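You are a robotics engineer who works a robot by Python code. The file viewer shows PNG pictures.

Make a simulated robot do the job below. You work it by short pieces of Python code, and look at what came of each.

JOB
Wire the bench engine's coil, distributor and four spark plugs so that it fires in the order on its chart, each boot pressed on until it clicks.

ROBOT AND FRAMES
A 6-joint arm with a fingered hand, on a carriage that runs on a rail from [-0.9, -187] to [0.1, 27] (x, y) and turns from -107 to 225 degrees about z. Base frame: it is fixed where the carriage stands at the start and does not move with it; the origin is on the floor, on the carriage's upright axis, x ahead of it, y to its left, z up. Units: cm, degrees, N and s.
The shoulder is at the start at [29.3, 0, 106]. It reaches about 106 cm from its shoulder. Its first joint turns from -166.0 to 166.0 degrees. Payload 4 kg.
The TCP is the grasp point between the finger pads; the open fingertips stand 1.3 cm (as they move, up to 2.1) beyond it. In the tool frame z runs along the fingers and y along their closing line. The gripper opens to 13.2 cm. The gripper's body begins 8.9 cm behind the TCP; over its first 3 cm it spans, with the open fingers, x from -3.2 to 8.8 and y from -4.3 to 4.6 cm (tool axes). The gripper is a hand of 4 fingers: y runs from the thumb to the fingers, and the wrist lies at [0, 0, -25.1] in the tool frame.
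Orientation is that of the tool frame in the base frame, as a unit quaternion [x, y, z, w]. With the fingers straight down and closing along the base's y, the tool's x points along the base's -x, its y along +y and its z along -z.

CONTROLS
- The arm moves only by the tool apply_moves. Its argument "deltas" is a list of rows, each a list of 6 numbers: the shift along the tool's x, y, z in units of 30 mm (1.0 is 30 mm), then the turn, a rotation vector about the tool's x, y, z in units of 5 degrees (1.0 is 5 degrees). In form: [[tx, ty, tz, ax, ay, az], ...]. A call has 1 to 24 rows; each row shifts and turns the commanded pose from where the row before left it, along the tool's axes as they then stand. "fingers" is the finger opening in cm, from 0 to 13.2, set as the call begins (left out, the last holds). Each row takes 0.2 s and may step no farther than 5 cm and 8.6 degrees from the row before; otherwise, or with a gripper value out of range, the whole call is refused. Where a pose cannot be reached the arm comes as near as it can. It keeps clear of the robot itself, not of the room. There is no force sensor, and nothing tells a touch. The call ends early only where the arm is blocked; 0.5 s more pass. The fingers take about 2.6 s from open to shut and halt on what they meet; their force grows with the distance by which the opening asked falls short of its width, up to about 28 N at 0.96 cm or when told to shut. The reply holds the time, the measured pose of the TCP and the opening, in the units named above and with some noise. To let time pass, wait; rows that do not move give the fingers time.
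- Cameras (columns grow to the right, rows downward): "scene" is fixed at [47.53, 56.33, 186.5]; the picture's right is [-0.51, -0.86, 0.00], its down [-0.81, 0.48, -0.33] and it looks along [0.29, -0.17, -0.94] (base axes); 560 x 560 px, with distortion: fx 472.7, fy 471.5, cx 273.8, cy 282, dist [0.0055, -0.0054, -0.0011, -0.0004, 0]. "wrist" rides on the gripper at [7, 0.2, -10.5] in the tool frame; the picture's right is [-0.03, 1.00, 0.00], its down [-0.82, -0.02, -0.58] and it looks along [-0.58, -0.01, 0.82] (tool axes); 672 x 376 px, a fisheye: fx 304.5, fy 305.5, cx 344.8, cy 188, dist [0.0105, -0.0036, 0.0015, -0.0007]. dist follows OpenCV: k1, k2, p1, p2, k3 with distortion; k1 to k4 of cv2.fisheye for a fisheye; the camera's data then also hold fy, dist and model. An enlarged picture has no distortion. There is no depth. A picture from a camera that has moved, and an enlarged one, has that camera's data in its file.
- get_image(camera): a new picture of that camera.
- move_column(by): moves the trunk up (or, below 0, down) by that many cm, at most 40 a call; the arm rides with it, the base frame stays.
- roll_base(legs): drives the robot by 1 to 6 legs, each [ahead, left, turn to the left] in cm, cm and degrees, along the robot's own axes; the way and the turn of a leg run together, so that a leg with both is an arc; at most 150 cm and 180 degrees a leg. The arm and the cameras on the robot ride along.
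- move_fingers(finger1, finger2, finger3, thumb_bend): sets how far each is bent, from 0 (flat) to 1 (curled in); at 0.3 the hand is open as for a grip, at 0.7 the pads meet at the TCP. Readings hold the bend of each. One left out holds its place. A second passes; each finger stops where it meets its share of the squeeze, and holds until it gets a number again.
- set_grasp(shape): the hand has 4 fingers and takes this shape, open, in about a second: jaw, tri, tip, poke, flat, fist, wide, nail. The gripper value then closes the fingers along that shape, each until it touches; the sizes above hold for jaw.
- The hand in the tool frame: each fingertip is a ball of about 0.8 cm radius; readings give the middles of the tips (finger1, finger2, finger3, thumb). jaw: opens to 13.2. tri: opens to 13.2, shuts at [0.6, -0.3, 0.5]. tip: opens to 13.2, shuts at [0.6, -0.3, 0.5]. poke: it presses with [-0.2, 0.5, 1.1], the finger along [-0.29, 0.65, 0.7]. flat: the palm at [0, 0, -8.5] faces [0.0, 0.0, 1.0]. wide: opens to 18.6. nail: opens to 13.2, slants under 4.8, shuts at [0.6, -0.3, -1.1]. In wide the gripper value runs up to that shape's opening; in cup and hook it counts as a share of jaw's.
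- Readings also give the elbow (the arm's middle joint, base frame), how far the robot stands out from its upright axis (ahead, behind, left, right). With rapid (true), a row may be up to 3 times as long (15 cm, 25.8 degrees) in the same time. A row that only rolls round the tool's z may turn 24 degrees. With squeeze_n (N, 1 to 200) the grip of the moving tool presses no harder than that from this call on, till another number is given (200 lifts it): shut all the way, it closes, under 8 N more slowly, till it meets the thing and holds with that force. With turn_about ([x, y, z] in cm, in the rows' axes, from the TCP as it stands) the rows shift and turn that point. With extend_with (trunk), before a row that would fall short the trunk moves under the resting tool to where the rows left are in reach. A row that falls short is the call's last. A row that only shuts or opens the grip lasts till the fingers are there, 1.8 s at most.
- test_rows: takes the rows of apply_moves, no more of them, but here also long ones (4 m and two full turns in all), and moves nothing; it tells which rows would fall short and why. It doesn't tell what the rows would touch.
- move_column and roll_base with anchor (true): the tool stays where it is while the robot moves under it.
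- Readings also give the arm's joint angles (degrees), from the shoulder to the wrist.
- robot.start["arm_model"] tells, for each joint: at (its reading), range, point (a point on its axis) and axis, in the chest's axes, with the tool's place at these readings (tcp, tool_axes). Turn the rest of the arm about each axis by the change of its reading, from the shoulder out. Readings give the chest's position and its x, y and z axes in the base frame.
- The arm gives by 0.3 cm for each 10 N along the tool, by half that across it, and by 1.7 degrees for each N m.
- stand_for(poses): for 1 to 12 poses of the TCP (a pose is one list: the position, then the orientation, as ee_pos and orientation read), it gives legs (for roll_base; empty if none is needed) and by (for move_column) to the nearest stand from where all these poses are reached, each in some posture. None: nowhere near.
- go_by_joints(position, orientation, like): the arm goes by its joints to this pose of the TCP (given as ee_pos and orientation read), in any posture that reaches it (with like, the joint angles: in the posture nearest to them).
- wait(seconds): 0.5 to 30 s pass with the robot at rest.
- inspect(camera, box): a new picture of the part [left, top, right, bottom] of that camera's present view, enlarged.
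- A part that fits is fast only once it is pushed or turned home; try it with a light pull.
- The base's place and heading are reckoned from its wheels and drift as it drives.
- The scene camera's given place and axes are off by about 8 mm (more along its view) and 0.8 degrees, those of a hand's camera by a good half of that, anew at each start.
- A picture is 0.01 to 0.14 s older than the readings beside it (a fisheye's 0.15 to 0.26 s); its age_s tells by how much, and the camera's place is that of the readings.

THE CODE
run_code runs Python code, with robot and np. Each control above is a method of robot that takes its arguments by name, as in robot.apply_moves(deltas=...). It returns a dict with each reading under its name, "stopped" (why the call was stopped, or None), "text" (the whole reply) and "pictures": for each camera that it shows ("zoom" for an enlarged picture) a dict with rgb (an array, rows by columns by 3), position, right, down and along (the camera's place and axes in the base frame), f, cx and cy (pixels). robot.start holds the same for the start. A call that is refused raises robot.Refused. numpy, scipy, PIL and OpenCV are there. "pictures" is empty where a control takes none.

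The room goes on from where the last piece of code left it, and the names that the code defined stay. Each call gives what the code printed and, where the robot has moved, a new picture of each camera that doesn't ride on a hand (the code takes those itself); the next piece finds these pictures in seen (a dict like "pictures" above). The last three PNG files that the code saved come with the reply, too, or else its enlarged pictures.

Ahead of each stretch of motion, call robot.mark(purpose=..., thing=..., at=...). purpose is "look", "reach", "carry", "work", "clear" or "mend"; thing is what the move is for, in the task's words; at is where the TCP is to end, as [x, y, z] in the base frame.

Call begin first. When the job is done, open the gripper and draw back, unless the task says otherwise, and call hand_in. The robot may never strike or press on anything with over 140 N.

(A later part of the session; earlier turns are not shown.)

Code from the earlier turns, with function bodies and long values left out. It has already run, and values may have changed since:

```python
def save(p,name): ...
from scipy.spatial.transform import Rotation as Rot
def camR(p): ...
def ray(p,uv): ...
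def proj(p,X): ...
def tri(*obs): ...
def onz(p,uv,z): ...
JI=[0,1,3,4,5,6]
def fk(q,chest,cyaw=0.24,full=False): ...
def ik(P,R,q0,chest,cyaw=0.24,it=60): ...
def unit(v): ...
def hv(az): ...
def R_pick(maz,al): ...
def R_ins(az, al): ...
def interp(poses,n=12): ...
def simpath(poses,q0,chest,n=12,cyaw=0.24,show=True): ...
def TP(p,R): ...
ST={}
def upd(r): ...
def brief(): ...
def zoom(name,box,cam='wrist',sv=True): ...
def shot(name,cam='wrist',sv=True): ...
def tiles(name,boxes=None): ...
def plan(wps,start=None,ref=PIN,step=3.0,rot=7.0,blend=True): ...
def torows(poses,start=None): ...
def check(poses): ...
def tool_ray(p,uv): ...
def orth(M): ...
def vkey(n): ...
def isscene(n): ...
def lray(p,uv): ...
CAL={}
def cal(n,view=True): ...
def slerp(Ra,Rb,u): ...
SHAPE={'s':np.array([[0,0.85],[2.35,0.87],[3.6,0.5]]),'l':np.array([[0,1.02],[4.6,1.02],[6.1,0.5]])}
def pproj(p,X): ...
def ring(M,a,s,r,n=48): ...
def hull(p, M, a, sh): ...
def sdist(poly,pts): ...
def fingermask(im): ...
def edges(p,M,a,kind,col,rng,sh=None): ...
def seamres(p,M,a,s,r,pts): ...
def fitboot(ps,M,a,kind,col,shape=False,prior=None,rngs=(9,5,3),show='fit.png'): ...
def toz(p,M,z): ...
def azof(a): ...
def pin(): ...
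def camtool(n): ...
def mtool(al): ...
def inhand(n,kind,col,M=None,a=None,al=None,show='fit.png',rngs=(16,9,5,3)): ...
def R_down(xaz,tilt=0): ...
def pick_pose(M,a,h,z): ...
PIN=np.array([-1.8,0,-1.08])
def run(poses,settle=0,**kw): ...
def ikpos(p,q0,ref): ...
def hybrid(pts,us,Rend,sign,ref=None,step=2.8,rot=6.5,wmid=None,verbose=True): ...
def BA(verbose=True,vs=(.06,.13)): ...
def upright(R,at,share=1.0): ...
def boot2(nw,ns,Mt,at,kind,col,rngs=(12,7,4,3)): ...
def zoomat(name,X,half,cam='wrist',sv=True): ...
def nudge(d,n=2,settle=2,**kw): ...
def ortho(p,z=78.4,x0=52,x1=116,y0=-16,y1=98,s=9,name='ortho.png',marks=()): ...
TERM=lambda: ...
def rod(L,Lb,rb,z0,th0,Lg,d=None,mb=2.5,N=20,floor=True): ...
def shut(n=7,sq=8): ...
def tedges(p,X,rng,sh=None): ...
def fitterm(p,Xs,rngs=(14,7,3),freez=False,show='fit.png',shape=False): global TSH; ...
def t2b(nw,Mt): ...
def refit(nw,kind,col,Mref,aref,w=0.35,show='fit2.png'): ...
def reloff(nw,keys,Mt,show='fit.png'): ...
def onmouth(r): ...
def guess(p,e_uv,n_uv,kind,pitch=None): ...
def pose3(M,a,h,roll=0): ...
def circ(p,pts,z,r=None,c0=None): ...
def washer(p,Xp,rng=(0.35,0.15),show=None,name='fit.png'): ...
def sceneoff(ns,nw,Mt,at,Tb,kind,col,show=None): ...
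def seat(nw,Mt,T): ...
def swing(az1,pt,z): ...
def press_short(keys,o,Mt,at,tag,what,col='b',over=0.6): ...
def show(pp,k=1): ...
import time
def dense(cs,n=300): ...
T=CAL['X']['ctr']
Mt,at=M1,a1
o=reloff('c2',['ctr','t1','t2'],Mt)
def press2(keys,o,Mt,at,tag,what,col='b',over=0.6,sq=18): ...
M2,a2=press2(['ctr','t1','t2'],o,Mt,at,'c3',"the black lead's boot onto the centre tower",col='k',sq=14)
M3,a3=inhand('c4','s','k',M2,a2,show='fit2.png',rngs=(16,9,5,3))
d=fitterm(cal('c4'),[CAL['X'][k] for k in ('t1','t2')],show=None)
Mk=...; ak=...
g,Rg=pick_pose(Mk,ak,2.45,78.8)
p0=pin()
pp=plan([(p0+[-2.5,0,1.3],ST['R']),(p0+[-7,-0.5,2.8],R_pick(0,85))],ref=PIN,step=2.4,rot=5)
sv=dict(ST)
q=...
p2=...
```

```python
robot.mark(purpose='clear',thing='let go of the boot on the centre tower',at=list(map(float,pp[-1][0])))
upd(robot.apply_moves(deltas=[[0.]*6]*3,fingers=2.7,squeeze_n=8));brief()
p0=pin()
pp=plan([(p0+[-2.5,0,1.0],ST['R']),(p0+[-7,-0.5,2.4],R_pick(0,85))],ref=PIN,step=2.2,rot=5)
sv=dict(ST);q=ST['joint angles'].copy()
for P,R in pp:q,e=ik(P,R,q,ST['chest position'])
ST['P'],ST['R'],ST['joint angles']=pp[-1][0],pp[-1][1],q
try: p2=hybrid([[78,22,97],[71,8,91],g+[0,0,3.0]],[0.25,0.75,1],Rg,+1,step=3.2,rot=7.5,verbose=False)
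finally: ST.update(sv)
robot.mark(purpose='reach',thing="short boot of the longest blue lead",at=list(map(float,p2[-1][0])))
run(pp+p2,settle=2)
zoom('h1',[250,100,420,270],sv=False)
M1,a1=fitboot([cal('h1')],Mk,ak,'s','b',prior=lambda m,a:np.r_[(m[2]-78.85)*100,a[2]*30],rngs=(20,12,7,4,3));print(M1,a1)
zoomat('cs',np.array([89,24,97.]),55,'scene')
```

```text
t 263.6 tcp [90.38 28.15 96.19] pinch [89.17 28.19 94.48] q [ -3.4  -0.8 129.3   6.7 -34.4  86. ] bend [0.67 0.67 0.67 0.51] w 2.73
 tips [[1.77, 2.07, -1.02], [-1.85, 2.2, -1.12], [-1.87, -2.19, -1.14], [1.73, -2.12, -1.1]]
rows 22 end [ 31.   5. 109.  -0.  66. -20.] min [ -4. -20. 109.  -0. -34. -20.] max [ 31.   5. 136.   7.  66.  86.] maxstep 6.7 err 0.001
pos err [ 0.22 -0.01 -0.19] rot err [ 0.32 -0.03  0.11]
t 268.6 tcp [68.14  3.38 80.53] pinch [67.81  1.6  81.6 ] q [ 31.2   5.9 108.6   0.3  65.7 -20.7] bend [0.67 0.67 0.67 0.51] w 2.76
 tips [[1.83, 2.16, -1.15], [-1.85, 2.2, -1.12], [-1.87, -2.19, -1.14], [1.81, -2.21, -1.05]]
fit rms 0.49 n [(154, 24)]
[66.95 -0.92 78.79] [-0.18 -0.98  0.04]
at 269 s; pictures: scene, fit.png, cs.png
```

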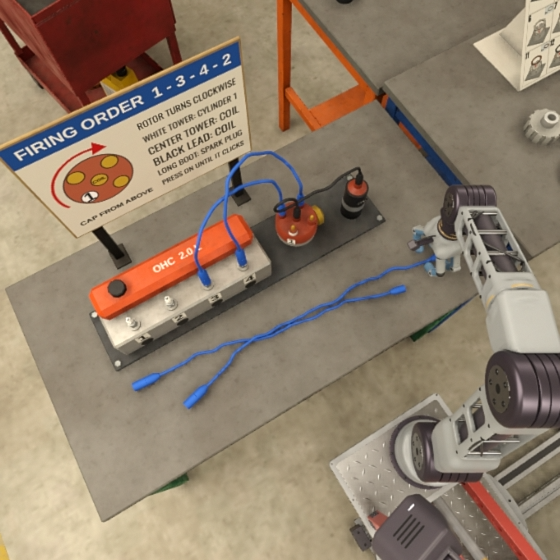

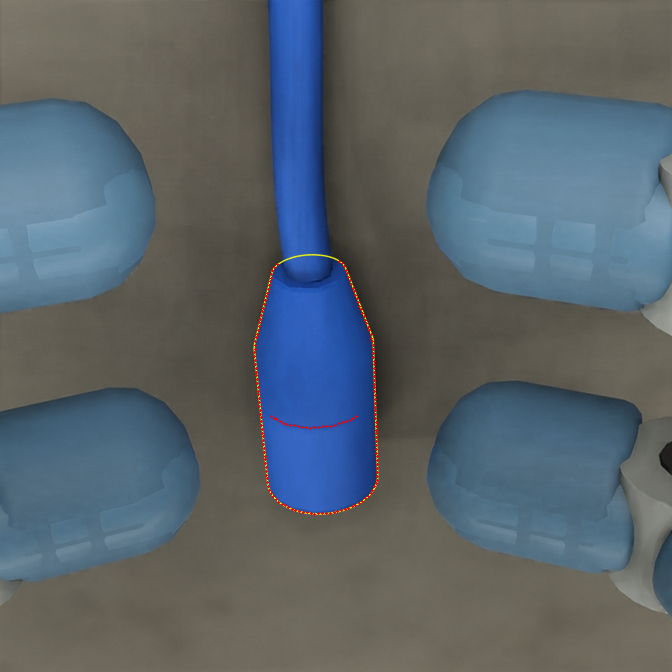

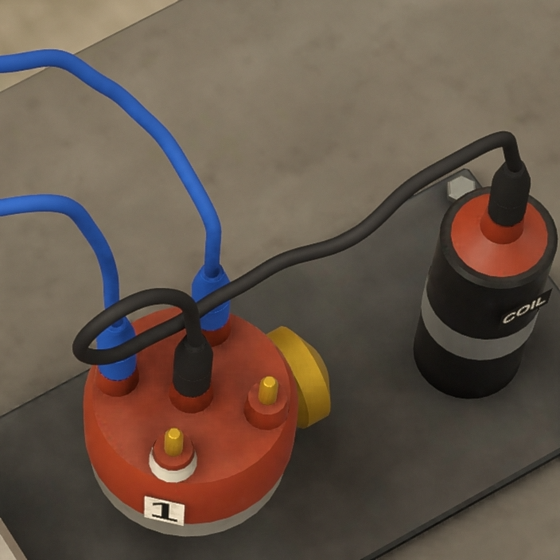

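```python
g,Rg=pick_pose(M1,a1,2.42,78.72);print(g)
pp=plan([(g+[0,0,1.0],Rg),(g,Rg)],ref=PIN,step=1.0,rot=3)
run(pp,settle=2)
print('pinch z',pin()[2])
if pin()[2]<78.9:
    shut(6)
    zoom('h2',[250,160,420,330],sv=False)
    Mt,at=inhand('h2','s','b',ST['R'].T@(M1-ST['P']),ST['R'].T@a1)
    zoom('kz',[250,100,420,330])
```

```text
[67.39  1.46 78.72]
rows 3 end [ 32.   7. 112.  -0.  61. -21.] min [ 31.   6. 109.  -0.  61. -21.] max [ 32.   7. 112.   0.  66. -21.] maxstep 1.7 err 0.0
pos err [-0.08 -0.02  0.02] rot err [-0.22  0.26 -0.15]
t 269.7 tcp [67.63  3.21 77.66] pinch [67.31  1.44 78.75] q [ 31.4   6.9 112.   -0.3  61.2 -20.6] bend [0.67 0.67 0.67 0.51] w 2.77
 tips [[1.83, 2.16, -1.15], [-1.85, 2.2, -1.12], [-1.87, -2.19, -1.14], [1.81, -2.21, -1.05]]
pinch z 78.74827965456413
t 271.6 tcp [67.63  3.22 77.69] pinch [67.31  1.45 78.78] q [ 31.4   6.9 112.   -0.2  61.3 -20.7] bend [0.74 0.72 0.72 0.6 ] w 0.6
 tips [[1.86, 0.86, -1.04], [-1.86, 1.39, -1.06], [-1.8, -1.24, -1.04], [1.82, -1.0, -0.94]]
fit rms 0.31 n [(116, 24)]
M [-4.15  0.01 -1.22] alpha -175.7 yaw 1.9 mouth beyond pinch 2.35 off (towards camera) 0.03
at 272 s; pictures: scene, fit.png, kz.png
```

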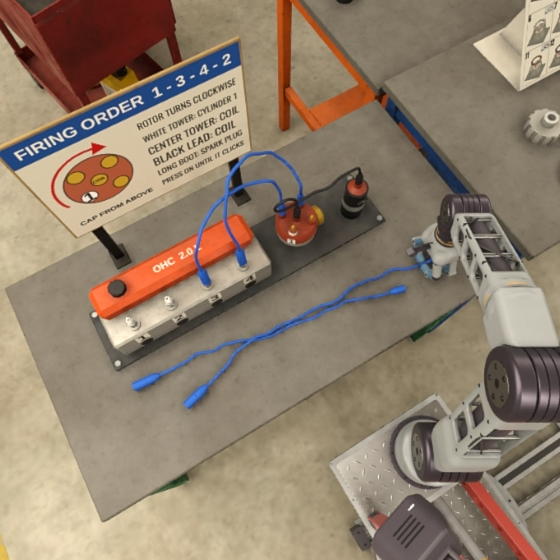

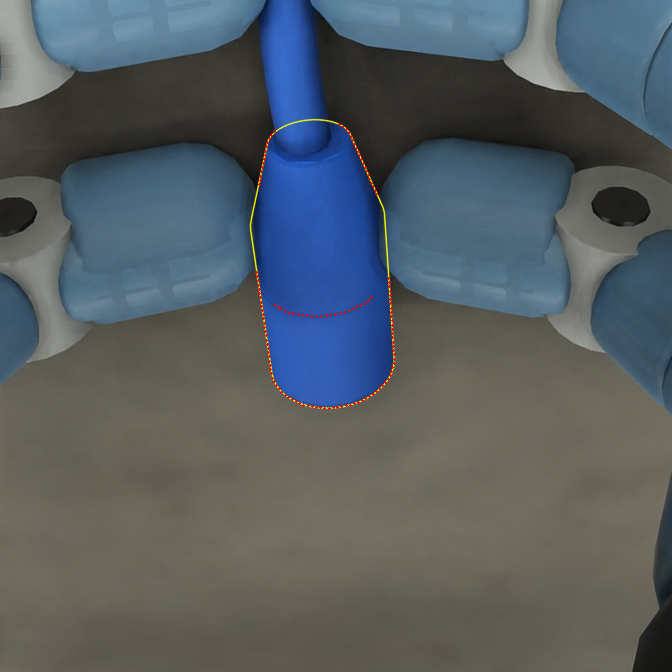

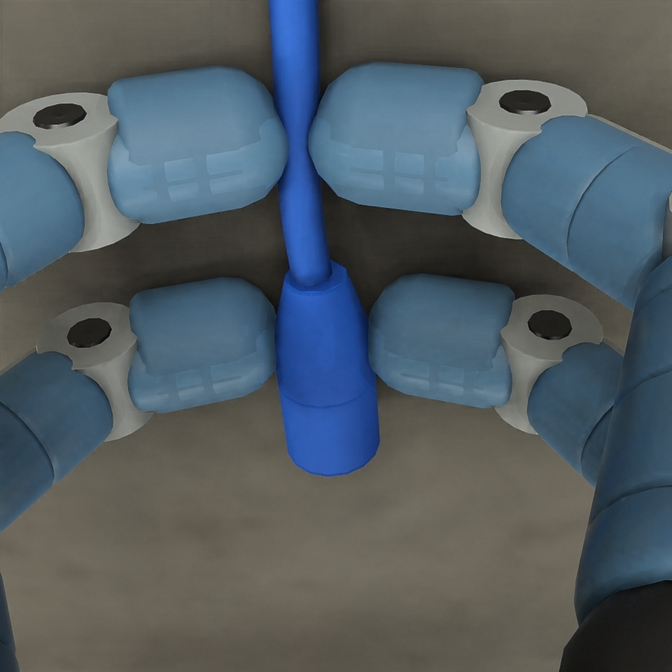

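```python
T=CAL['X']['t1'];p0=pin()
pp=hybrid([p0+[0.1,0.2,3.5],[70.5,7,91],[77,20,98],[81.5,28.5,98.6],T+[-1.3,0,4.9]],[0.04,0.28,0.72,0.95,1],R_pick(-2,93),-1,step=2.7,rot=7)
robot.mark(purpose='carry',thing="short boot to the white tower (cylinder 1)",at=list(map(float,pp[-1][0])))
run(pp,settle=2)
zoom('c1',[250,160,420,330],sv=False)
M1,a1=inhand('c1','s','b',Mt,at,show='fit2.png');print('shift',M1-Mt,'mouth',t2b('c1',M1),'axis',ST['R']@a1);Mt,at=M1,a1
o=reloff('c1',['t1'],Mt)
shot('w')
```

```text
[67.8  2.4 83.2] wrist [ 64.   6. 107.] z [ 0.19 -0.09 -0.98] x [ 0.3   0.95 -0.03] [ 31.  -1. 116.   1.  54. -14.]
   [69.4  5.1 87.9] wrist [ 59.  11. 109.] z [ 0.45 -0.19 -0.88] x [0.44 0.89 0.04] [ 27. -11. 121.   3.  41.  -2.]
   [71.3  8.6 91.8] wrist [ 56.  15. 109.] z [ 0.67 -0.22 -0.71] x [0.52 0.82 0.23] [ 22. -18. 126.   6.  27.  12.]
   [73.6 13.3 94.4] wrist [ 54.  19. 107.] z [ 0.84 -0.2  -0.51] x [0.48 0.71 0.51] [ 16. -21. 132.   8.  10.  27.]
   [76.  18.  96.9] wrist [ 54.  23. 105.] z [ 0.94 -0.15 -0.3 ] x [0.33 0.55 0.77] [  8. -22. 136.  11.  -6.  42.]
   [78.8 23.3 98.2] wrist [ 55.  26. 103.] z [ 0.99 -0.09 -0.12] x [0.14 0.33 0.93] [  0. -19. 138.  14. -23.  58.]
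   [83.4 29.4 98.3] wrist [59. 30. 99.] z [ 1.   -0.04  0.03] x [-0.03  0.05  1.  ] [ -8. -10. 136.  17. -40.  74.]
   [85.6 30.5 97.9] wrist [62. 31. 98.] z [ 1.   -0.03  0.05] x [-0.05  0.    1.  ] [ -9.  -6. 134.  17. -43.  76.]
rows 21 end [ -9.  -6. 134.  17. -43.  76.] min [ -9. -22. 112.  -0. -43. -21.] max [ 31.   7. 138.  17.  61.  76.] maxstep 6.2 err 0.001
pos err [-0.16  0.19  0.03] rot err [-0.11 -0.08 -0.11]
t 276.3 tcp [86.45 30.69 99.8 ] pinch [85.47 30.72 97.94] q [-10.   -5.8 133.8  18.2 -42.6  75.6] bend [0.74 0.72 0.72 0.6 ] w 0.59
 tips [[1.86, 0.86, -1.04], [-1.86, 1.39, -1.06], [-1.8, -1.24, -1.04], [1.82, -1.0, -0.94]]
fit rms 0.53 n [(101, 26)]
M [-4.22  0.01 -1.24] alpha -173.8 yaw 2.1 mouth beyond pinch 2.43 off (towards camera) 0.10
shift [-0.08 -0.   -0.02] mouth [85.56 30.86 95.58] axis [-0.06 -0.04 -1.  ]
terminal shift [0.1 0.2 0. ] n [60] rms 0.33
tip - mouth [ 1.46 -0.13 -2.56]
at 276 s; pictures: scene, fit2.png, fit.png, w.png
```

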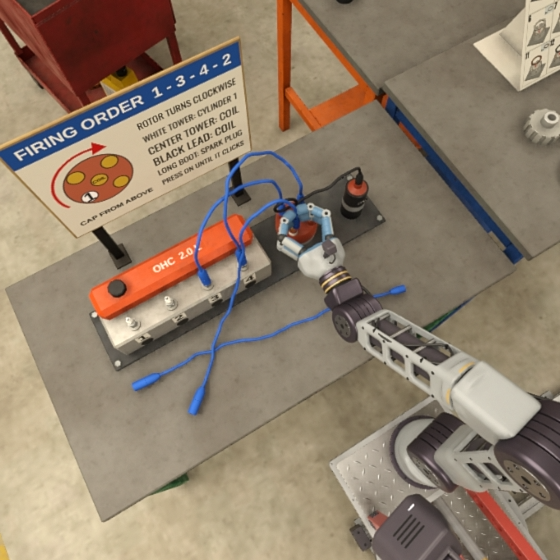

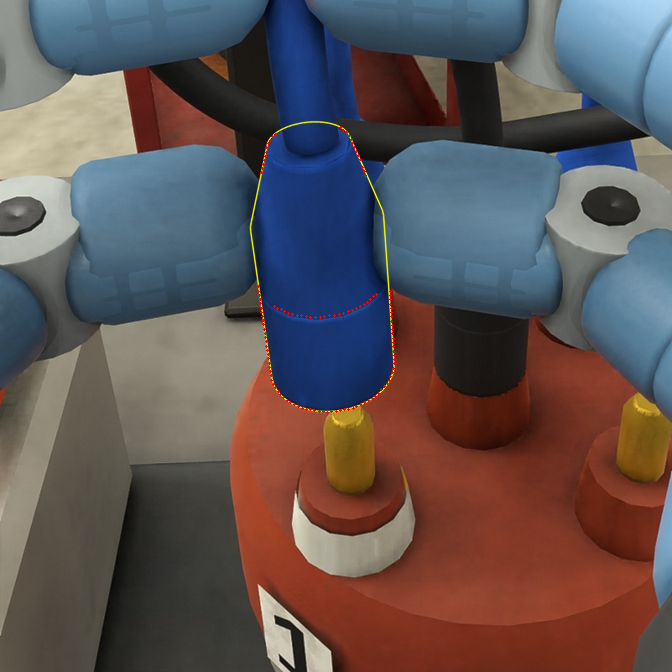

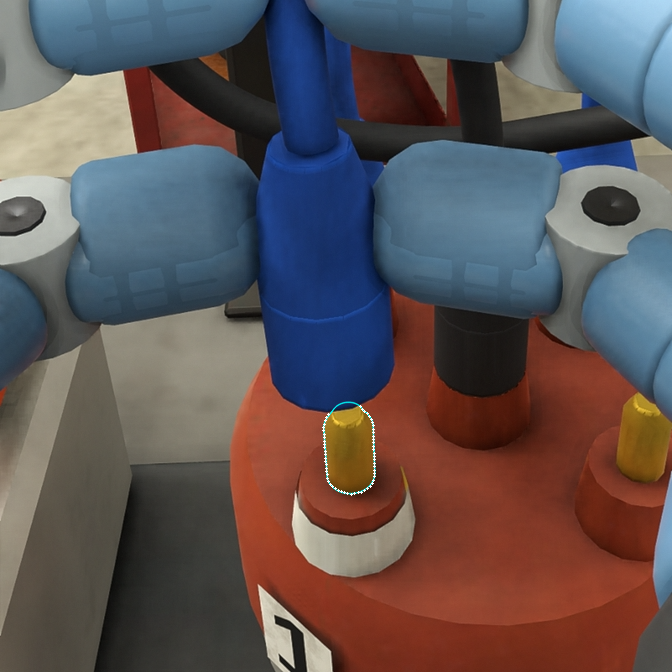

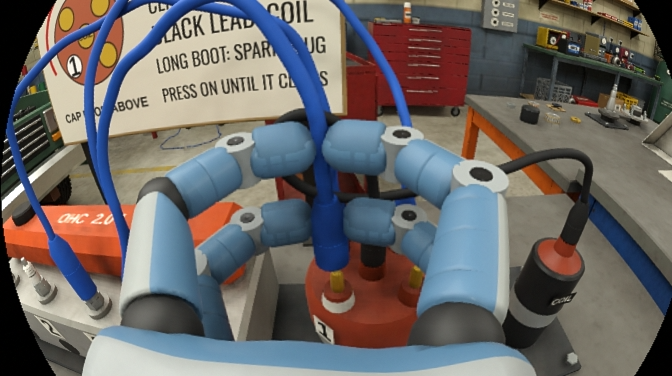

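```python
Rn=Rot.from_euler('z',-4,degrees=True).as_matrix()@upright(ST['R'],at,0.75)
M0=ST['P']+ST['R']@Mt
pp=plan([(M0+[o[0]-0.05,o[1],o[2]+0.5],Rn)],ref=Mt,step=0.9,rot=2.5)
run(pp,settle=2)
zoom('c2',[250,160,420,330],sv=False)
M1,a1=inhand('c2','s','b',Mt,at,show=None);print('shift',M1-Mt,'axis',ST['R']@a1);Mt,at=M1,a1
o=reloff('c2',['t1'],Mt)
zoomat('cs',np.array([87,30,95.]),22,'scene',sv=False)
try:o2=sceneoff('cs','c2',Mt,at,T,'s','b',show='fit2.png')
except Exception as e:print(e)
```

```text
rows 3 end [-12.  -1. 135.  24. -52.  74.] min [-12.  -6. 134.  18. -52.  74.] max [-10.  -1. 135.  24. -43.  76.] maxstep 3.2 err 0.0
pos err [-0.03 -0.07  0.  ] rot err [-0.06 -0.11  0.39]
t 277.4 tcp [87.64 30.32 97.78] pinch [86.75 30.46 95.89] q [-11.8  -1.1 134.4  23.  -51.4  74.9] bend [0.74 0.72 0.72 0.6 ] w 0.59
 tips [[1.86, 0.86, -1.04], [-1.86, 1.39, -1.06], [-1.8, -1.24, -1.04], [1.82, -1.0, -0.94]]
fit rms 0.59 n [(96, 26)]
M [-4.18  0.01 -1.27] alpha -173.9 yaw 2.2 mouth beyond pinch 2.39 off (towards camera) 0.06
shift [ 0.04  0.   -0.03] axis [-0.01 -0.01 -1.  ]
terminal shift [-0.02  0.09  0.  ] n [46] rms 0.35
tip - mouth [ 0.13  0.02 -0.55]
fit rms 0.52 n [(59, 0)]
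scene: tip - mouth [ 0.08  0.02 -0.55]
at 277 s; pictures: scene, fit.png, fit2.png
```

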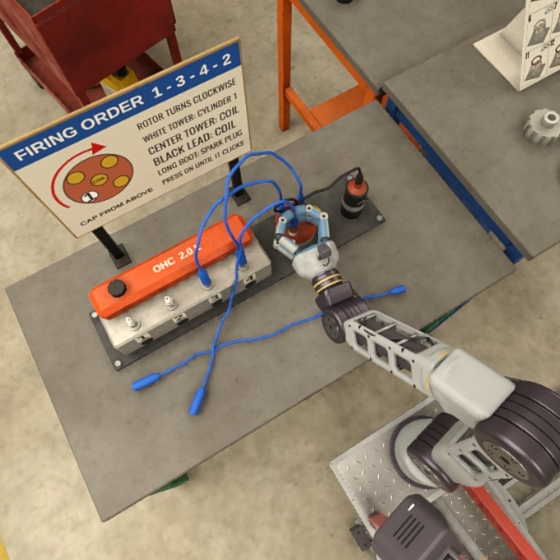

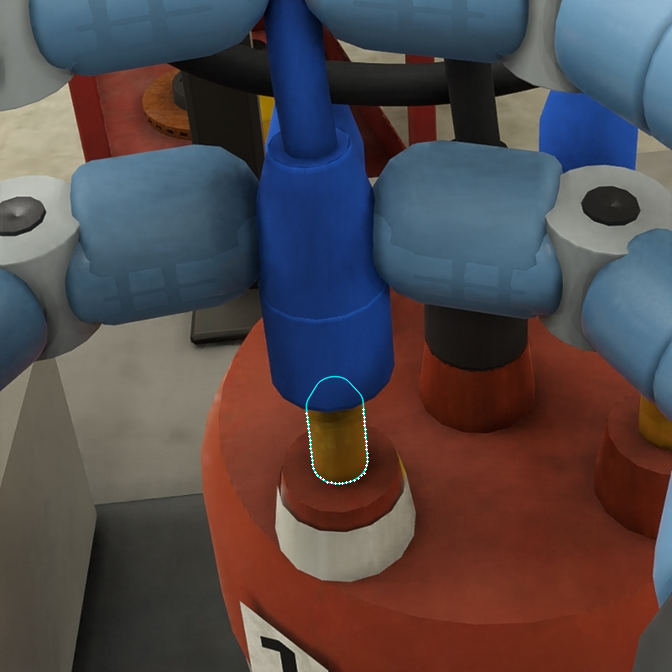

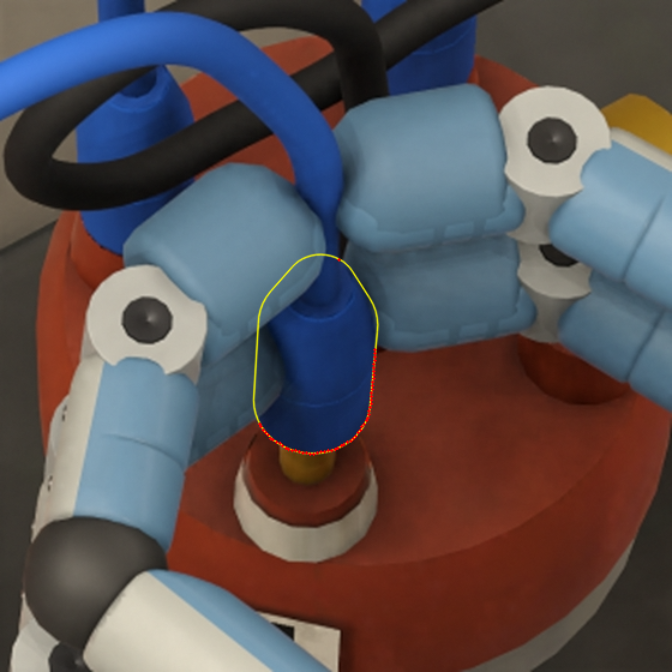

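```python
o[0]=0.11
M2,a2=press2(['t1'],o,Mt,at,'c3',"the short boot onto the white tower",col='b',sq=16)
```

```text
fit rms 0.59 n [(88, 26)]
M [-4.1  -0.04 -1.51] alpha -170.3 yaw 0.6 mouth beyond pinch 2.33 off (towards camera) -0.04
shift in hand [ 0.09 -0.06 -0.24]
terminal shift [-0.2   0.21  0.  ] n [20] rms 0.41
tip - mouth [0.13 0.01 0.44]
moved [-0.01 -0.14 -0.84]
t 280.6 tcp [87.82 30.3  95.9 ] pinch [86.94 30.44 94.  ] q [-11.7   1.5 135.9  21.6 -55.5  77.2] bend [0.75 0.73 0.73 0.6 ] w 0.47
 tips [[1.78, 0.81, -1.14], [-1.79, 1.17, -1.29], [-1.82, -1.33, -1.13], [1.83, -1.03, -1.04]]
fit rms 0.49 n [(82, 25)]
M [-3.96 -0.02 -1.51] alpha -172.1 yaw 1.8 mouth beyond pinch 2.20 off (towards camera) -0.13
shift in hand [ 0.22 -0.03 -0.23] mouth [86.84 30.66 91.68]
at 281 s; pictures: scene, fit2.png
```

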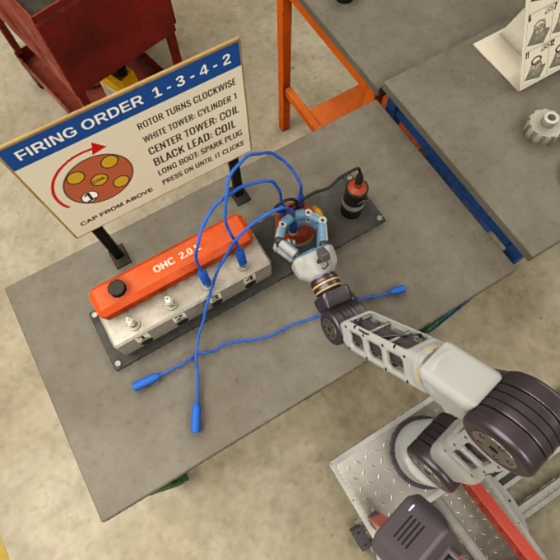

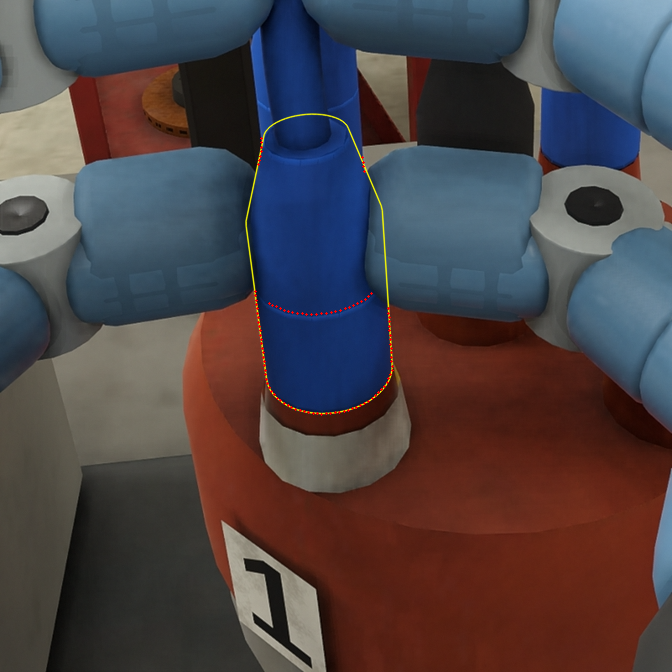

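```python
robot.mark(purpose='work',thing='light pull on the boot of the white tower',at=list(map(float,ST['P']+[0,0,0.6])))
nudge([0,0,1.3],n=4,fingers=0.0,squeeze_n=4)
zoom('c4',[250,160,420,330],sv=False)
M3,a3=inhand('c4','s','b',M2,a2,show='fit2.png',rngs=(16,9,5,3));print(t2b('c4',M3))
shot('s','scene',sv=False);ortho(cal('s'),marks=TERM())
```

```text
moved [-0.09  0.1   0.15]
t 282.3 tcp [87.73 30.4  96.05] pinch [86.83 30.54 94.16] q [-11.8   0.8 135.7  22.1 -54.2  76.5] bend [0.74 0.73 0.72 0.59] w 0.56
 tips [[1.83, 0.72, -1.01], [-1.82, 1.29, -1.21], [-1.78, -1.28, -1.15], [1.76, -1.13, -1.08]]
fit rms 0.55 n [(97, 26)]
M [-4.21 -0.   -1.4 ] alpha -172.4 yaw 1.7 mouth beyond pinch 2.43 off (towards camera) -0.00
[86.65 30.56 91.71]
at 282 s; pictures: scene, fit2.png, ortho.png
```

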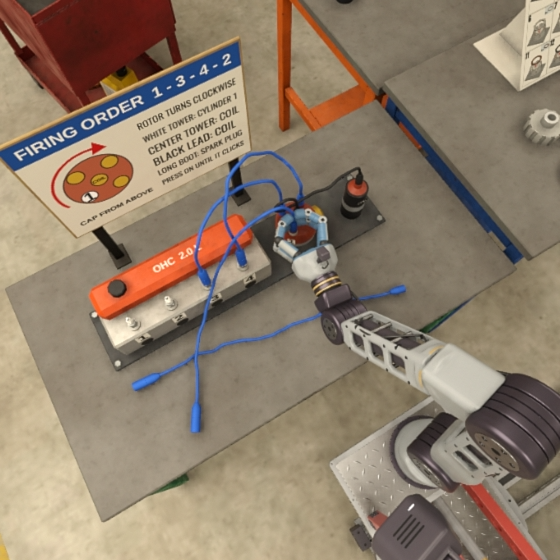

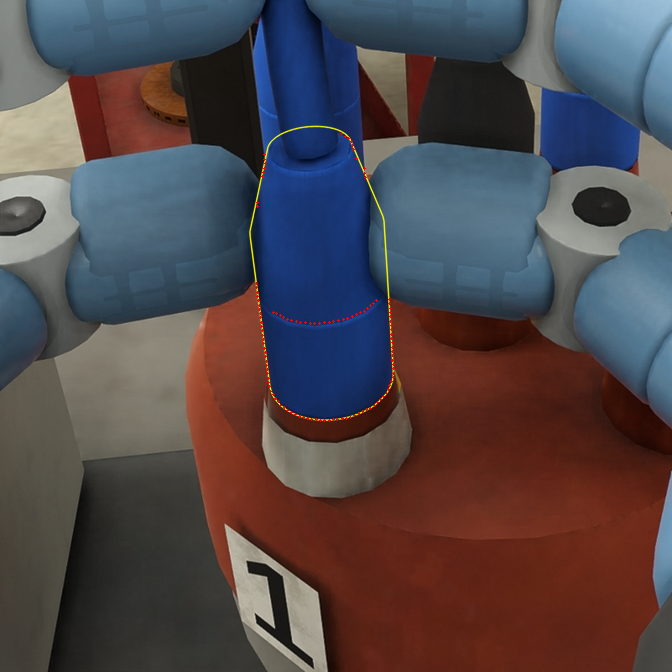

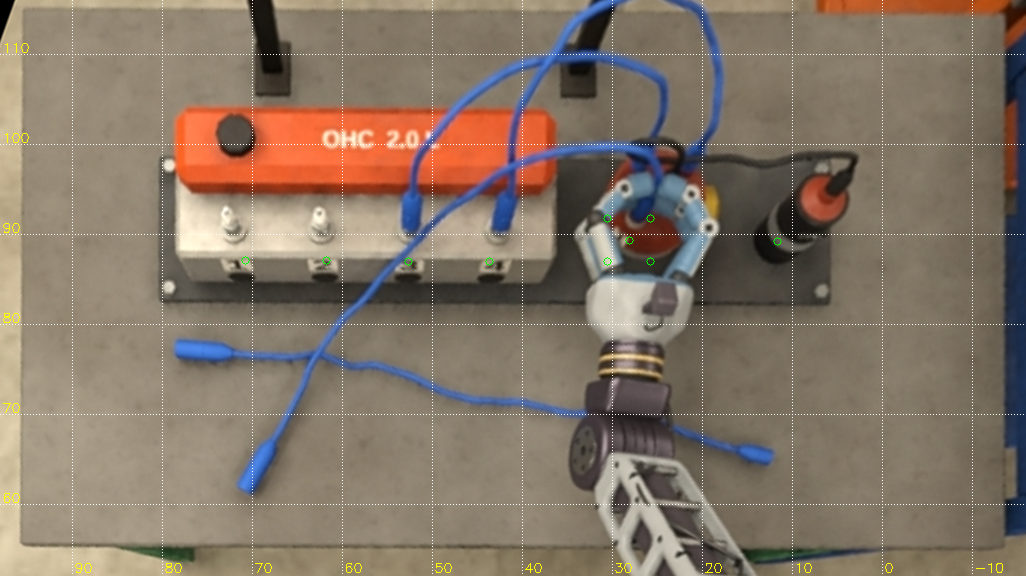

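```python
zoomat('bs',np.array([64.5,69,79.]),26,'scene',sv=False)
print(SHAPE['l'])
Mk,ak=fitboot([cal('bs')],np.array([61.7,70.6,79.03]),unit([-0.88,0.47,0]),'l','b',prior=lambda m,a:np.r_[(m[2]-79.03)*100,a[2]*30],rngs=(20,12,7,4,3));print(Mk,ak)
g,Rg=pick_pose(Mk,ak,3.8,78.9);print(g,azof(Rg[:,0]))
def chain(pp,*a,**k):
    sv=dict(ST);q=ST['joint angles'].copy()
    for P,R in pp:q,e=ik(P,R,q,ST['chest position'])
    ST['P'],ST['R'],ST['joint angles']=pp[-1][0],pp[-1][1],q
    try: return hybrid(*a,**k)
    finally: ST.update(sv)
p0=pin()
pp=plan([(p0+[-2.2,0.2,1.3],ST['R']),(p0+[-6,1.2,3.0],R_pick(-5,88))],ref=PIN,step=2.2,rot=5)
p2=chain(pp,[[75,39,97],[67,60,90],g+[0,0,3.0]],[0.3,0.8,1],Rg,+1,step=3.2,rot=7.5)
print(check(pp+p2))
```

```text
[[0.   0.97]
 [4.92 0.98]
 [6.07 0.49]]
fit rms 1.09 n [(138, 31)]
[61.42 70.81 79.03] [-0.86  0.51  0.01]
[64.7  68.88 78.9 ] -30.563550916970033
   [78.5 34.6 97.1] wrist [ 55.  33. 102.] z [ 0.99  0.05 -0.14] x [ 0.14 -0.19  0.97] [-16. -17. 138.  31. -26.  74.]
   [74.9 39.5 96.7] wrist [ 54.  33. 106.] z [ 0.92  0.24 -0.32] x [ 0.39 -0.39  0.83] [-17. -22. 135.  25.  -5.  95.]
   [72.  46.9 94.4] wrist [ 56.  37. 109.] z [ 0.73  0.39 -0.55] x [ 0.68 -0.44  0.59] [-22. -18. 128.  18.  15. 114.]
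   [69.1 54.5 91.8] wrist [ 59.  44. 111.] z [ 0.47  0.42 -0.78] x [ 0.86 -0.42  0.29] [-31. -10. 117.  12.  35. 134.]
   [66.5 61.9 88.2] wrist [ 63.  55. 111.] z [ 0.2   0.27 -0.94] x [ 0.9  -0.43  0.07] [-41.   3. 103.   6.  54. 153.]
   [64.7 68.9 81.9] wrist [ 66.  68. 106.] z [ 0.  0. -1.] x [ 0.86 -0.51  0.  ] [-49.  20.  89.  -0.  71. 170.]
   [64.7 68.9 81.9] wrist [ 66.  68. 106.] z [ 0.  0. -1.] x [ 0.86 -0.51  0.  ] [-49.  20.  89.  -0.  71. 170.]
rows 21 end [-49.  20.  89.  -0.  71. 170.] min [-49. -22.  89.  -0. -54.  62.] max [-12.  20. 138.  36.  71. 170.] maxstep 6.9 err 0.001
True
at 282 s; pictures: fit.png
```

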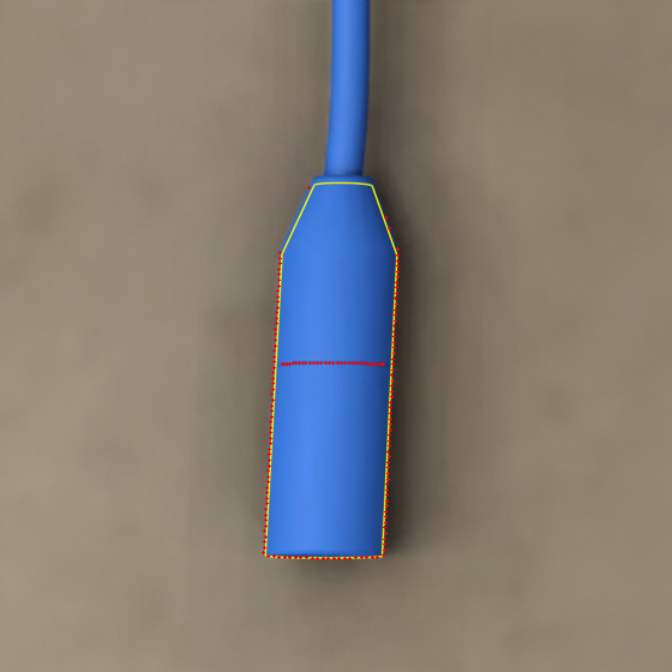

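```python
robot.mark(purpose='clear',thing='let go of the boot on the white tower',at=list(map(float,pp[-1][0])))
upd(robot.apply_moves(deltas=[[0.]*6]*3,fingers=3.1,squeeze_n=8));brief()
zoomat('bs',np.array([64.5,69,79.]),26,'scene',sv=False)
Mk,ak=fitboot([cal('bs')],Mk,ak,'l','b',prior=lambda m,a:np.r_[(m[2]-79.03)*100,a[2]*30],rngs=(30,20,12,7,4,3),show='fit2.png');print(Mk,ak)
g,Rg=pick_pose(Mk,ak,3.8,78.9);Rg=R_down(max(azof(Rg[:,0]),-28))
p0=pin()
pp=plan([(p0+[-2.2,0.2,1.0],ST['R']),(p0+[-6,1.2,2.7],R_pick(-5,88))],ref=PIN,step=2.2,rot=5)
p2=chain(pp,[[75,39,97],[67,60,90],g+[0,0,3.2]],[0.3,0.8,1],Rg,+1,step=3.2,rot=7.5,verbose=False)
robot.mark(purpose='reach',thing="long boot of the lead from the white tower",at=list(map(float,p2[-1][0])))
run(pp+p2,settle=2)
zoom('h1',[240,90,430,280],sv=False)
M1,a1=fitboot([cal('h1')],Mk,ak,'l','b',prior=lambda m,a:np.r_[(m[2]-79.03)*100,a[2]*30],rngs=(30,20,12,7,4,3));print(M1,a1,azof(-a1))
shot('w')
```

```text
t 283.9 tcp [87.91 30.37 96.36] pinch [87.02 30.51 94.47] q [-11.7   0.8 135.4  22.  -54.1  76.5] bend [0.65 0.65 0.65 0.5 ] w 3.09
 tips [[1.78, 2.39, -1.12], [-1.76, 2.31, -1.07], [-1.79, -2.41, -1.14], [1.78, -2.44, -1.14]]
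fit rms 1.11 n [(140, 31)]
[61.45 70.86 79.03] [-0.86  0.51  0.01]
rows 21 end [-49.  20.  88.  -0.  71. 167.] min [-49. -22.  88.  -0. -54.  62.] max [-12.  20. 138.  35.  71. 167.] maxstep 7.6 err 0.001
pos err [  9.79 -27.45  16.09] rot err [ 12.62 -67.41  12.01]
t 286.3 tcp [76.1  40.63 97.11] pinch [74.32 41.06 96.08] q [-17.9 -21.  133.4  40.4  -1.1  81.6] bend [0.65 0.65 0.65 0.5 ] w 3.1
 tips [[1.78, 2.39, -1.12], [-1.76, 2.31, -1.07], [-1.79, -2.41, -1.14], [1.78, -2.44, -1.14]]
fit rms 0.0 n [(0, 0)]
[61.45 70.86 79.03] [-0.86  0.51  0.  ] -30.62781323418704
at 286 s; pictures: scene, fit2.png, fit.png, w.png
```

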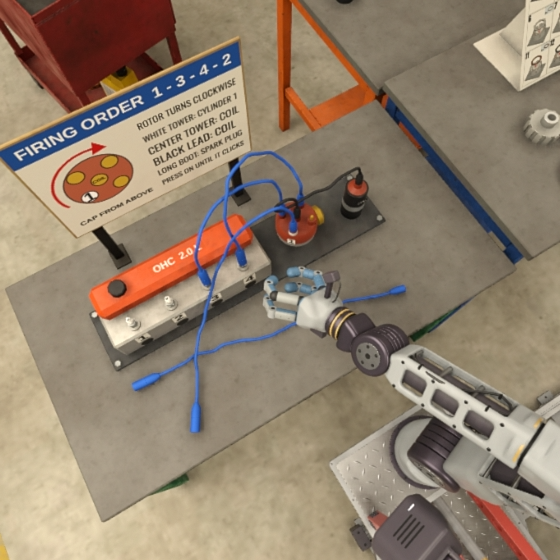

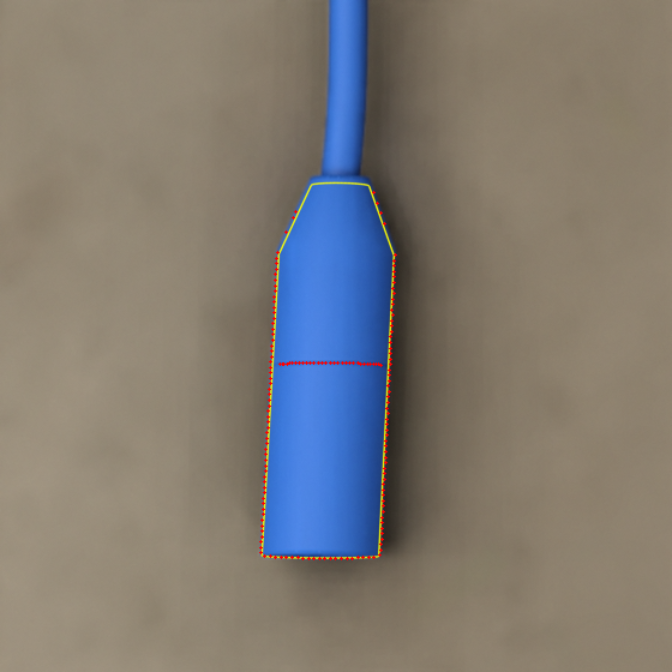

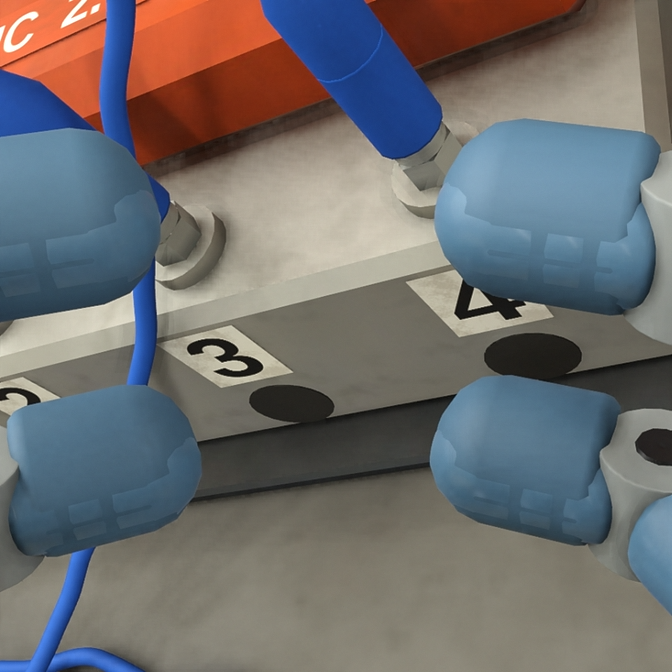

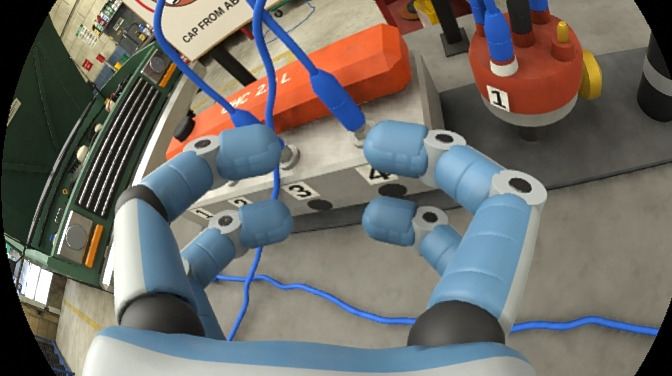

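```python
p2=hybrid([[71.5,48,94],[67,61,89.5],g+[0,0,3.6]],[0.3,0.75,1],Rg,+1,step=3.2,rot=7.5)
r=run(p2,settle=2);print(r['text'][:400])
```

```text
[72.7 45.1 94.9] wrist [ 55.  35. 108.] z [ 0.77  0.38 -0.51] x [ 0.63 -0.44  0.64] [-20. -19. 129.  25.  12. 105.]
   [70.1 52.  92.6] wrist [ 59.  41. 111.] z [ 0.53  0.44 -0.73] x [ 0.84 -0.42  0.36] [-27. -12. 119.  17.  31. 125.]
   [67.4 59.8 89.8] wrist [ 63.  51. 112.] z [ 0.25  0.34 -0.91] x [ 0.91 -0.4   0.1 ] [-37.   0. 106.   9.  51. 145.]
   [65.3 66.7 84.4] wrist [ 66.  64. 108.] z [ 0.04  0.09 -0.99] x [ 0.9  -0.44 -0.  ] [-46.  15.  92.   2.  67. 162.]
   [64.7 68.9 82.5] wrist [ 66.  68. 107.] z [-0. -0. -1.] x [ 0.88 -0.47 -0.  ] [-49.  20.  88.  -0.  72. 167.]
rows 12 end [-49.  20.  88.  -0.  72. 167.] min [-49. -21.  88.  -0.  -1.  82.] max [-18.  20. 133.  40.  72. 167.] maxstep 16.7 err 0.0
pos err [ 0.03 -0.01  0.09] rot err [-0.14 -0.08 -0.13]
t 289.2 tcp [66.34 68.07 81.51] pinch [64.75 68.92 82.59] q [-49.2  20.3  87.4  -0.1  72.2 167.7] bend [0.65 0.65 0.65 0.5 ] w 3.1
 tips [[1.78, 2.39, -1.12], [-1.76, 2.31, -1.07], [-1.79, -2.41, -1.14], [1.78, -2.44, -1.14]]
t: 289.2
ee_pos: [66.34, 68.07, 81.51]
orientation: [0.97, -0.243, 0.001, 0.001]
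width: 3.1
shape: nail
bend: [0.65, 0.65, 0.65, 0.5]
fingertips: [[1.78, 2.39, -1.12], [-1.76, 2.31, -1.07], [-1.79, -2.41, -1.14], [1.78, -2.44, -1.14]]
joint angles: [-49.2, 20.3, 0.0, 87.4, -0.1, 72.2, 167.7]
elbow: [42.17, 39.64, 114.18]
joints allow a turn about the tool's z of: [0.0, -340.0]
trunk travel left (d
at 289 s; pictures: scene
```

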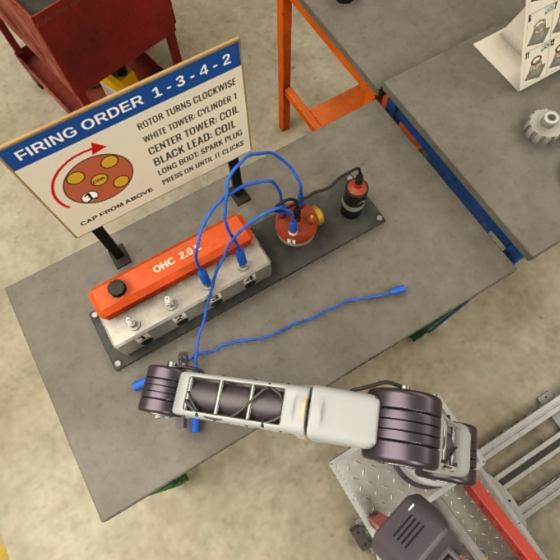

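```python
zoom('h1',[240,90,430,280],sv=False)
M1,a1=fitboot([cal('h1')],Mk,ak,'l','b',prior=lambda m,a:np.r_[(m[2]-79.03)*100,a[2]*30],rngs=(30,20,12,7,4,3));print(M1,a1,azof(-a1))
shot('w')
```

```text
fit rms 0.68 n [(161, 26)]
[61.5  70.78 79.1 ] [-0.86  0.51 -0.02] -30.740097974284854
at 289 s; pictures: fit.png, w.png
```

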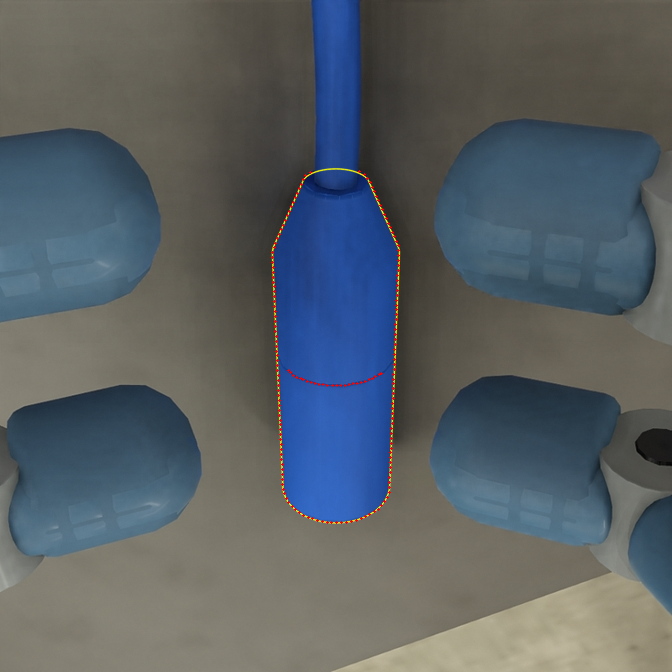

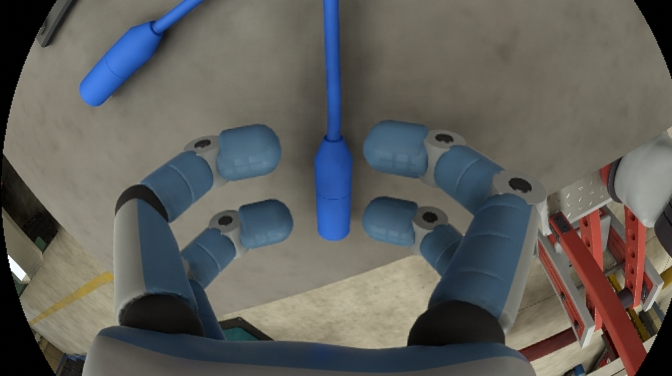

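```python
g,_=pick_pose(M1,a1,3.8,78.86);Rg=R_down(-28.3);print(g)
pp=plan([(g+[0,0,1.0],Rg),(g,Rg)],ref=PIN,step=1.1,rot=3)
run(pp,settle=2)
print('pinch z',pin()[2])
if 78.7<pin()[2]<79.05:
    shut(6)
    zoom('h2',[240,160,430,350],sv=False)
    Mt,at=inhand('h2','l','b',ST['R'].T@(M1-ST['P']),ST['R'].T@a1)
    zoom('kz',[250,100,420,330])
```

```text
[64.76 68.84 78.86]
rows 4 end [-49.  21.  92.  -0.  67. 168.] min [-49.  20.  87.  -0.  67. 168.] max [-49.  21.  92.  -0.  72. 168.] maxstep 1.3 err 0.0
pos err [-0.01  0.09 -0.04] rot err [0.   0.   0.17]
t 290.5 tcp [66.34 68.07 77.74] pinch [64.75 68.92 78.82] q [-49.1  21.5  91.6   0.1  66.8 167.5] bend [0.65 0.66 0.65 0.5 ] w 3.1
 tips [[1.78, 2.39, -1.12], [-1.76, 2.31, -1.07], [-1.79, -2.41, -1.14], [1.78, -2.44, -1.14]]
pinch z 78.82
t 293.1 tcp [66.38 68.16 77.73] pinch [64.79 69.01 78.81] q [-49.2  21.6  91.5   0.   66.8 167.6] bend [0.75 0.72 0.71 0.59] w 0.92
 tips [[1.78, 0.88, -1.09], [-1.86, 1.44, -1.16], [-1.79, -1.61, -1.24], [1.87, -1.15, -1.11]]
fit rms 0.59 n [(131, 24)]
M [-5.4  -0.03 -1.68] alpha -178.1 yaw 1.8 mouth beyond pinch 3.62 off (towards camera) -0.48
at 293 s; pictures: scene, fit.png, kz.png
```

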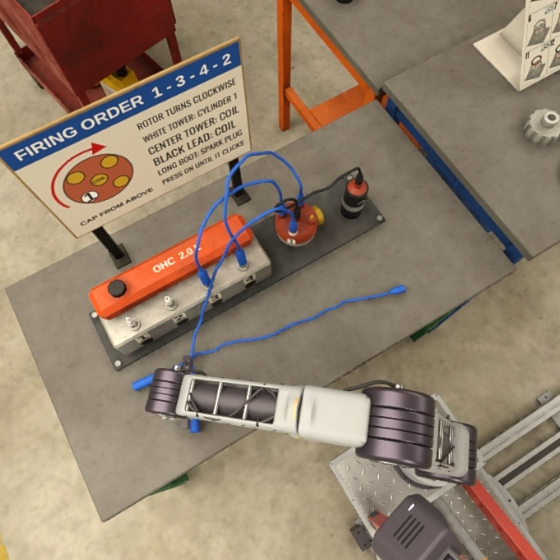

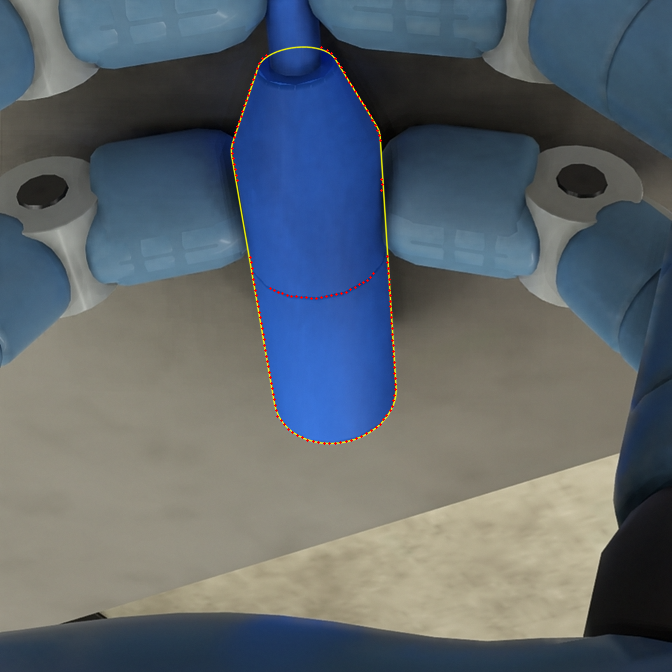

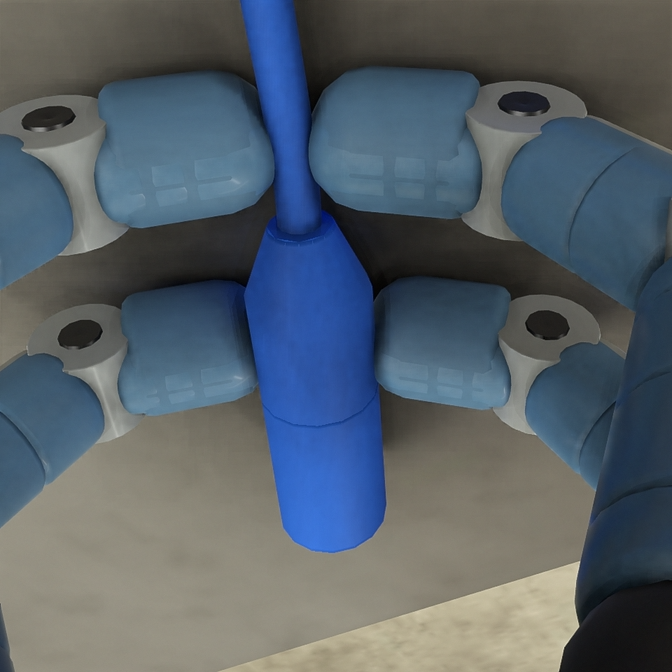

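```python
time.sleep(2.5)
zoom('h3',[240,160,430,350],sv=False)
M2,a2=inhand('h3','l','b',Mt,at)
print(M2-Mt)
```

```text
fit rms 0.59 n [(133, 24)]
M [-5.41 -0.03 -1.68] alpha -178.1 yaw 1.8 mouth beyond pinch 3.62 off (towards camera) -0.48
[-0. -0.  0.]
at 293 s; pictures: fit.png
```

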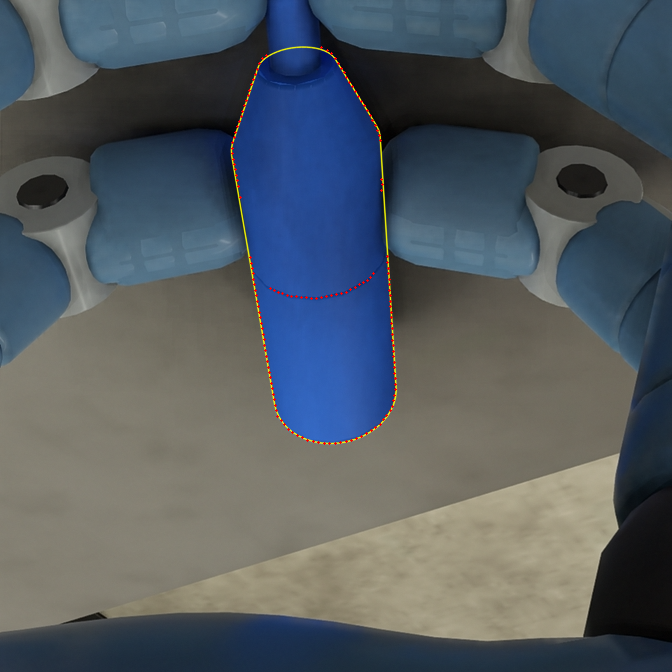

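```python
def j6min(pp):
    q=ST['joint angles'].copy();m=99
    for P,R in pp:q,e=ik(P,R,q,ST['chest position']);m=min(m,abs(q[5]))
    return m
def besth(pts,us,Rend,sign,pre=None,step=2.7,**k):
    c=[]
    for rot in (7.6,7.2,6.8,6.4):
        for st in (step,step*1.08,step*0.93):
            pp=(pre+chain(pre,pts,us,Rend,sign,step=st,rot=rot,verbose=False,**k)) if pre else hybrid(pts,us,Rend,sign,step=st,rot=rot,verbose=False,**k)
            c.append((j6min(pp),pp))
    m,pp=max(c,key=lambda x:x[0]);print('least j6',round(m,1));return pp
T=CAL['X']['p1'];p0=pin()
pp=besth([p0+[0.2,0,3.5],[70,69.5,94],[80,70.5,102],[88.5,70.7,103.5],T+[-1.0,0,6.4]],[0.03,0.22,0.45,0.7,1],R_pick(12,92),-1,step=2.6)
print(check(pp))
q=ST['joint angles'].copy()
for P,R in pp[::2]+pp[-1:]:
    q,e=ik(P,R,q,ST['chest position']);print((P+R@PIN).round(1),'mouth',(P+R@Mt).round(1),'x',R[:,0].round(2),q[JI].round(0))
```

```text
least j6 3.7
rows 20 end [-51.  18. 103.  56. -49.  45.] min [-51.   5.  92.   0. -49.  45.] max [-38.  22. 103.  56.  67. 168.] maxstep 8.9 err 0.001
True
[65.  69.  81.2] mouth [61.8 70.6 81.8] x [ 0.89 -0.45  0.  ] [-49.  18.  93.   1.  64. 165.]
[66.6 69.2 86. ] mouth [63.2 70.4 86.5] x [ 0.92 -0.38  0.04] [-46.  12.  95.   5.  56. 156.]
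[68.5 69.3 90.4] mouth [65.  70.3 90.6] x [ 0.94 -0.33  0.11] [-44.   8.  97.   9.  48. 148.]
[71.  69.6 94.6] mouth [67.5 70.4 94.2] x [ 0.92 -0.3   0.24] [-42.   5.  98.  13.  39. 138.]
[74.9 70.  97.9] mouth [71.5 70.7 96.9] x [ 0.87 -0.3   0.39] [-40.   5.  98.  19.  28. 127.]
[ 78.6  70.3 100.8] mouth [75.4 71.2 99.2] x [ 0.78 -0.33  0.53] [-39.   5.  97.  23.  18. 116.]
[ 83.1  70.6 102.6] mouth [ 80.5  71.5 100.2] x [ 0.61 -0.35  0.71] [-38.   7.  98.  30.   4. 101.]
[ 87.4  70.7 103.2] mouth [ 85.5  71.7 100.3] x [ 0.39 -0.36  0.85] [-39.  11.  97.  38. -11.  85.]
[ 87.6  70.7 101.6] mouth [86.4 71.4 98.3] x [ 0.19 -0.27  0.95] [-43.  13. 101.  45. -27.  68.]
[86.5 70.7 99.4] mouth [85.9 70.9 95.8] x [ 0.02 -0.1   0.99] [-48.  16. 103.  52. -43.  52.]
[86.1 70.7 98.4] mouth [85.6 70.6 94.8] x [-0.03 -0.01  1.  ] [-51.  18. 103.  56. -49.  45.]
at 293 s; pictures: none, as the robot has not moved
```

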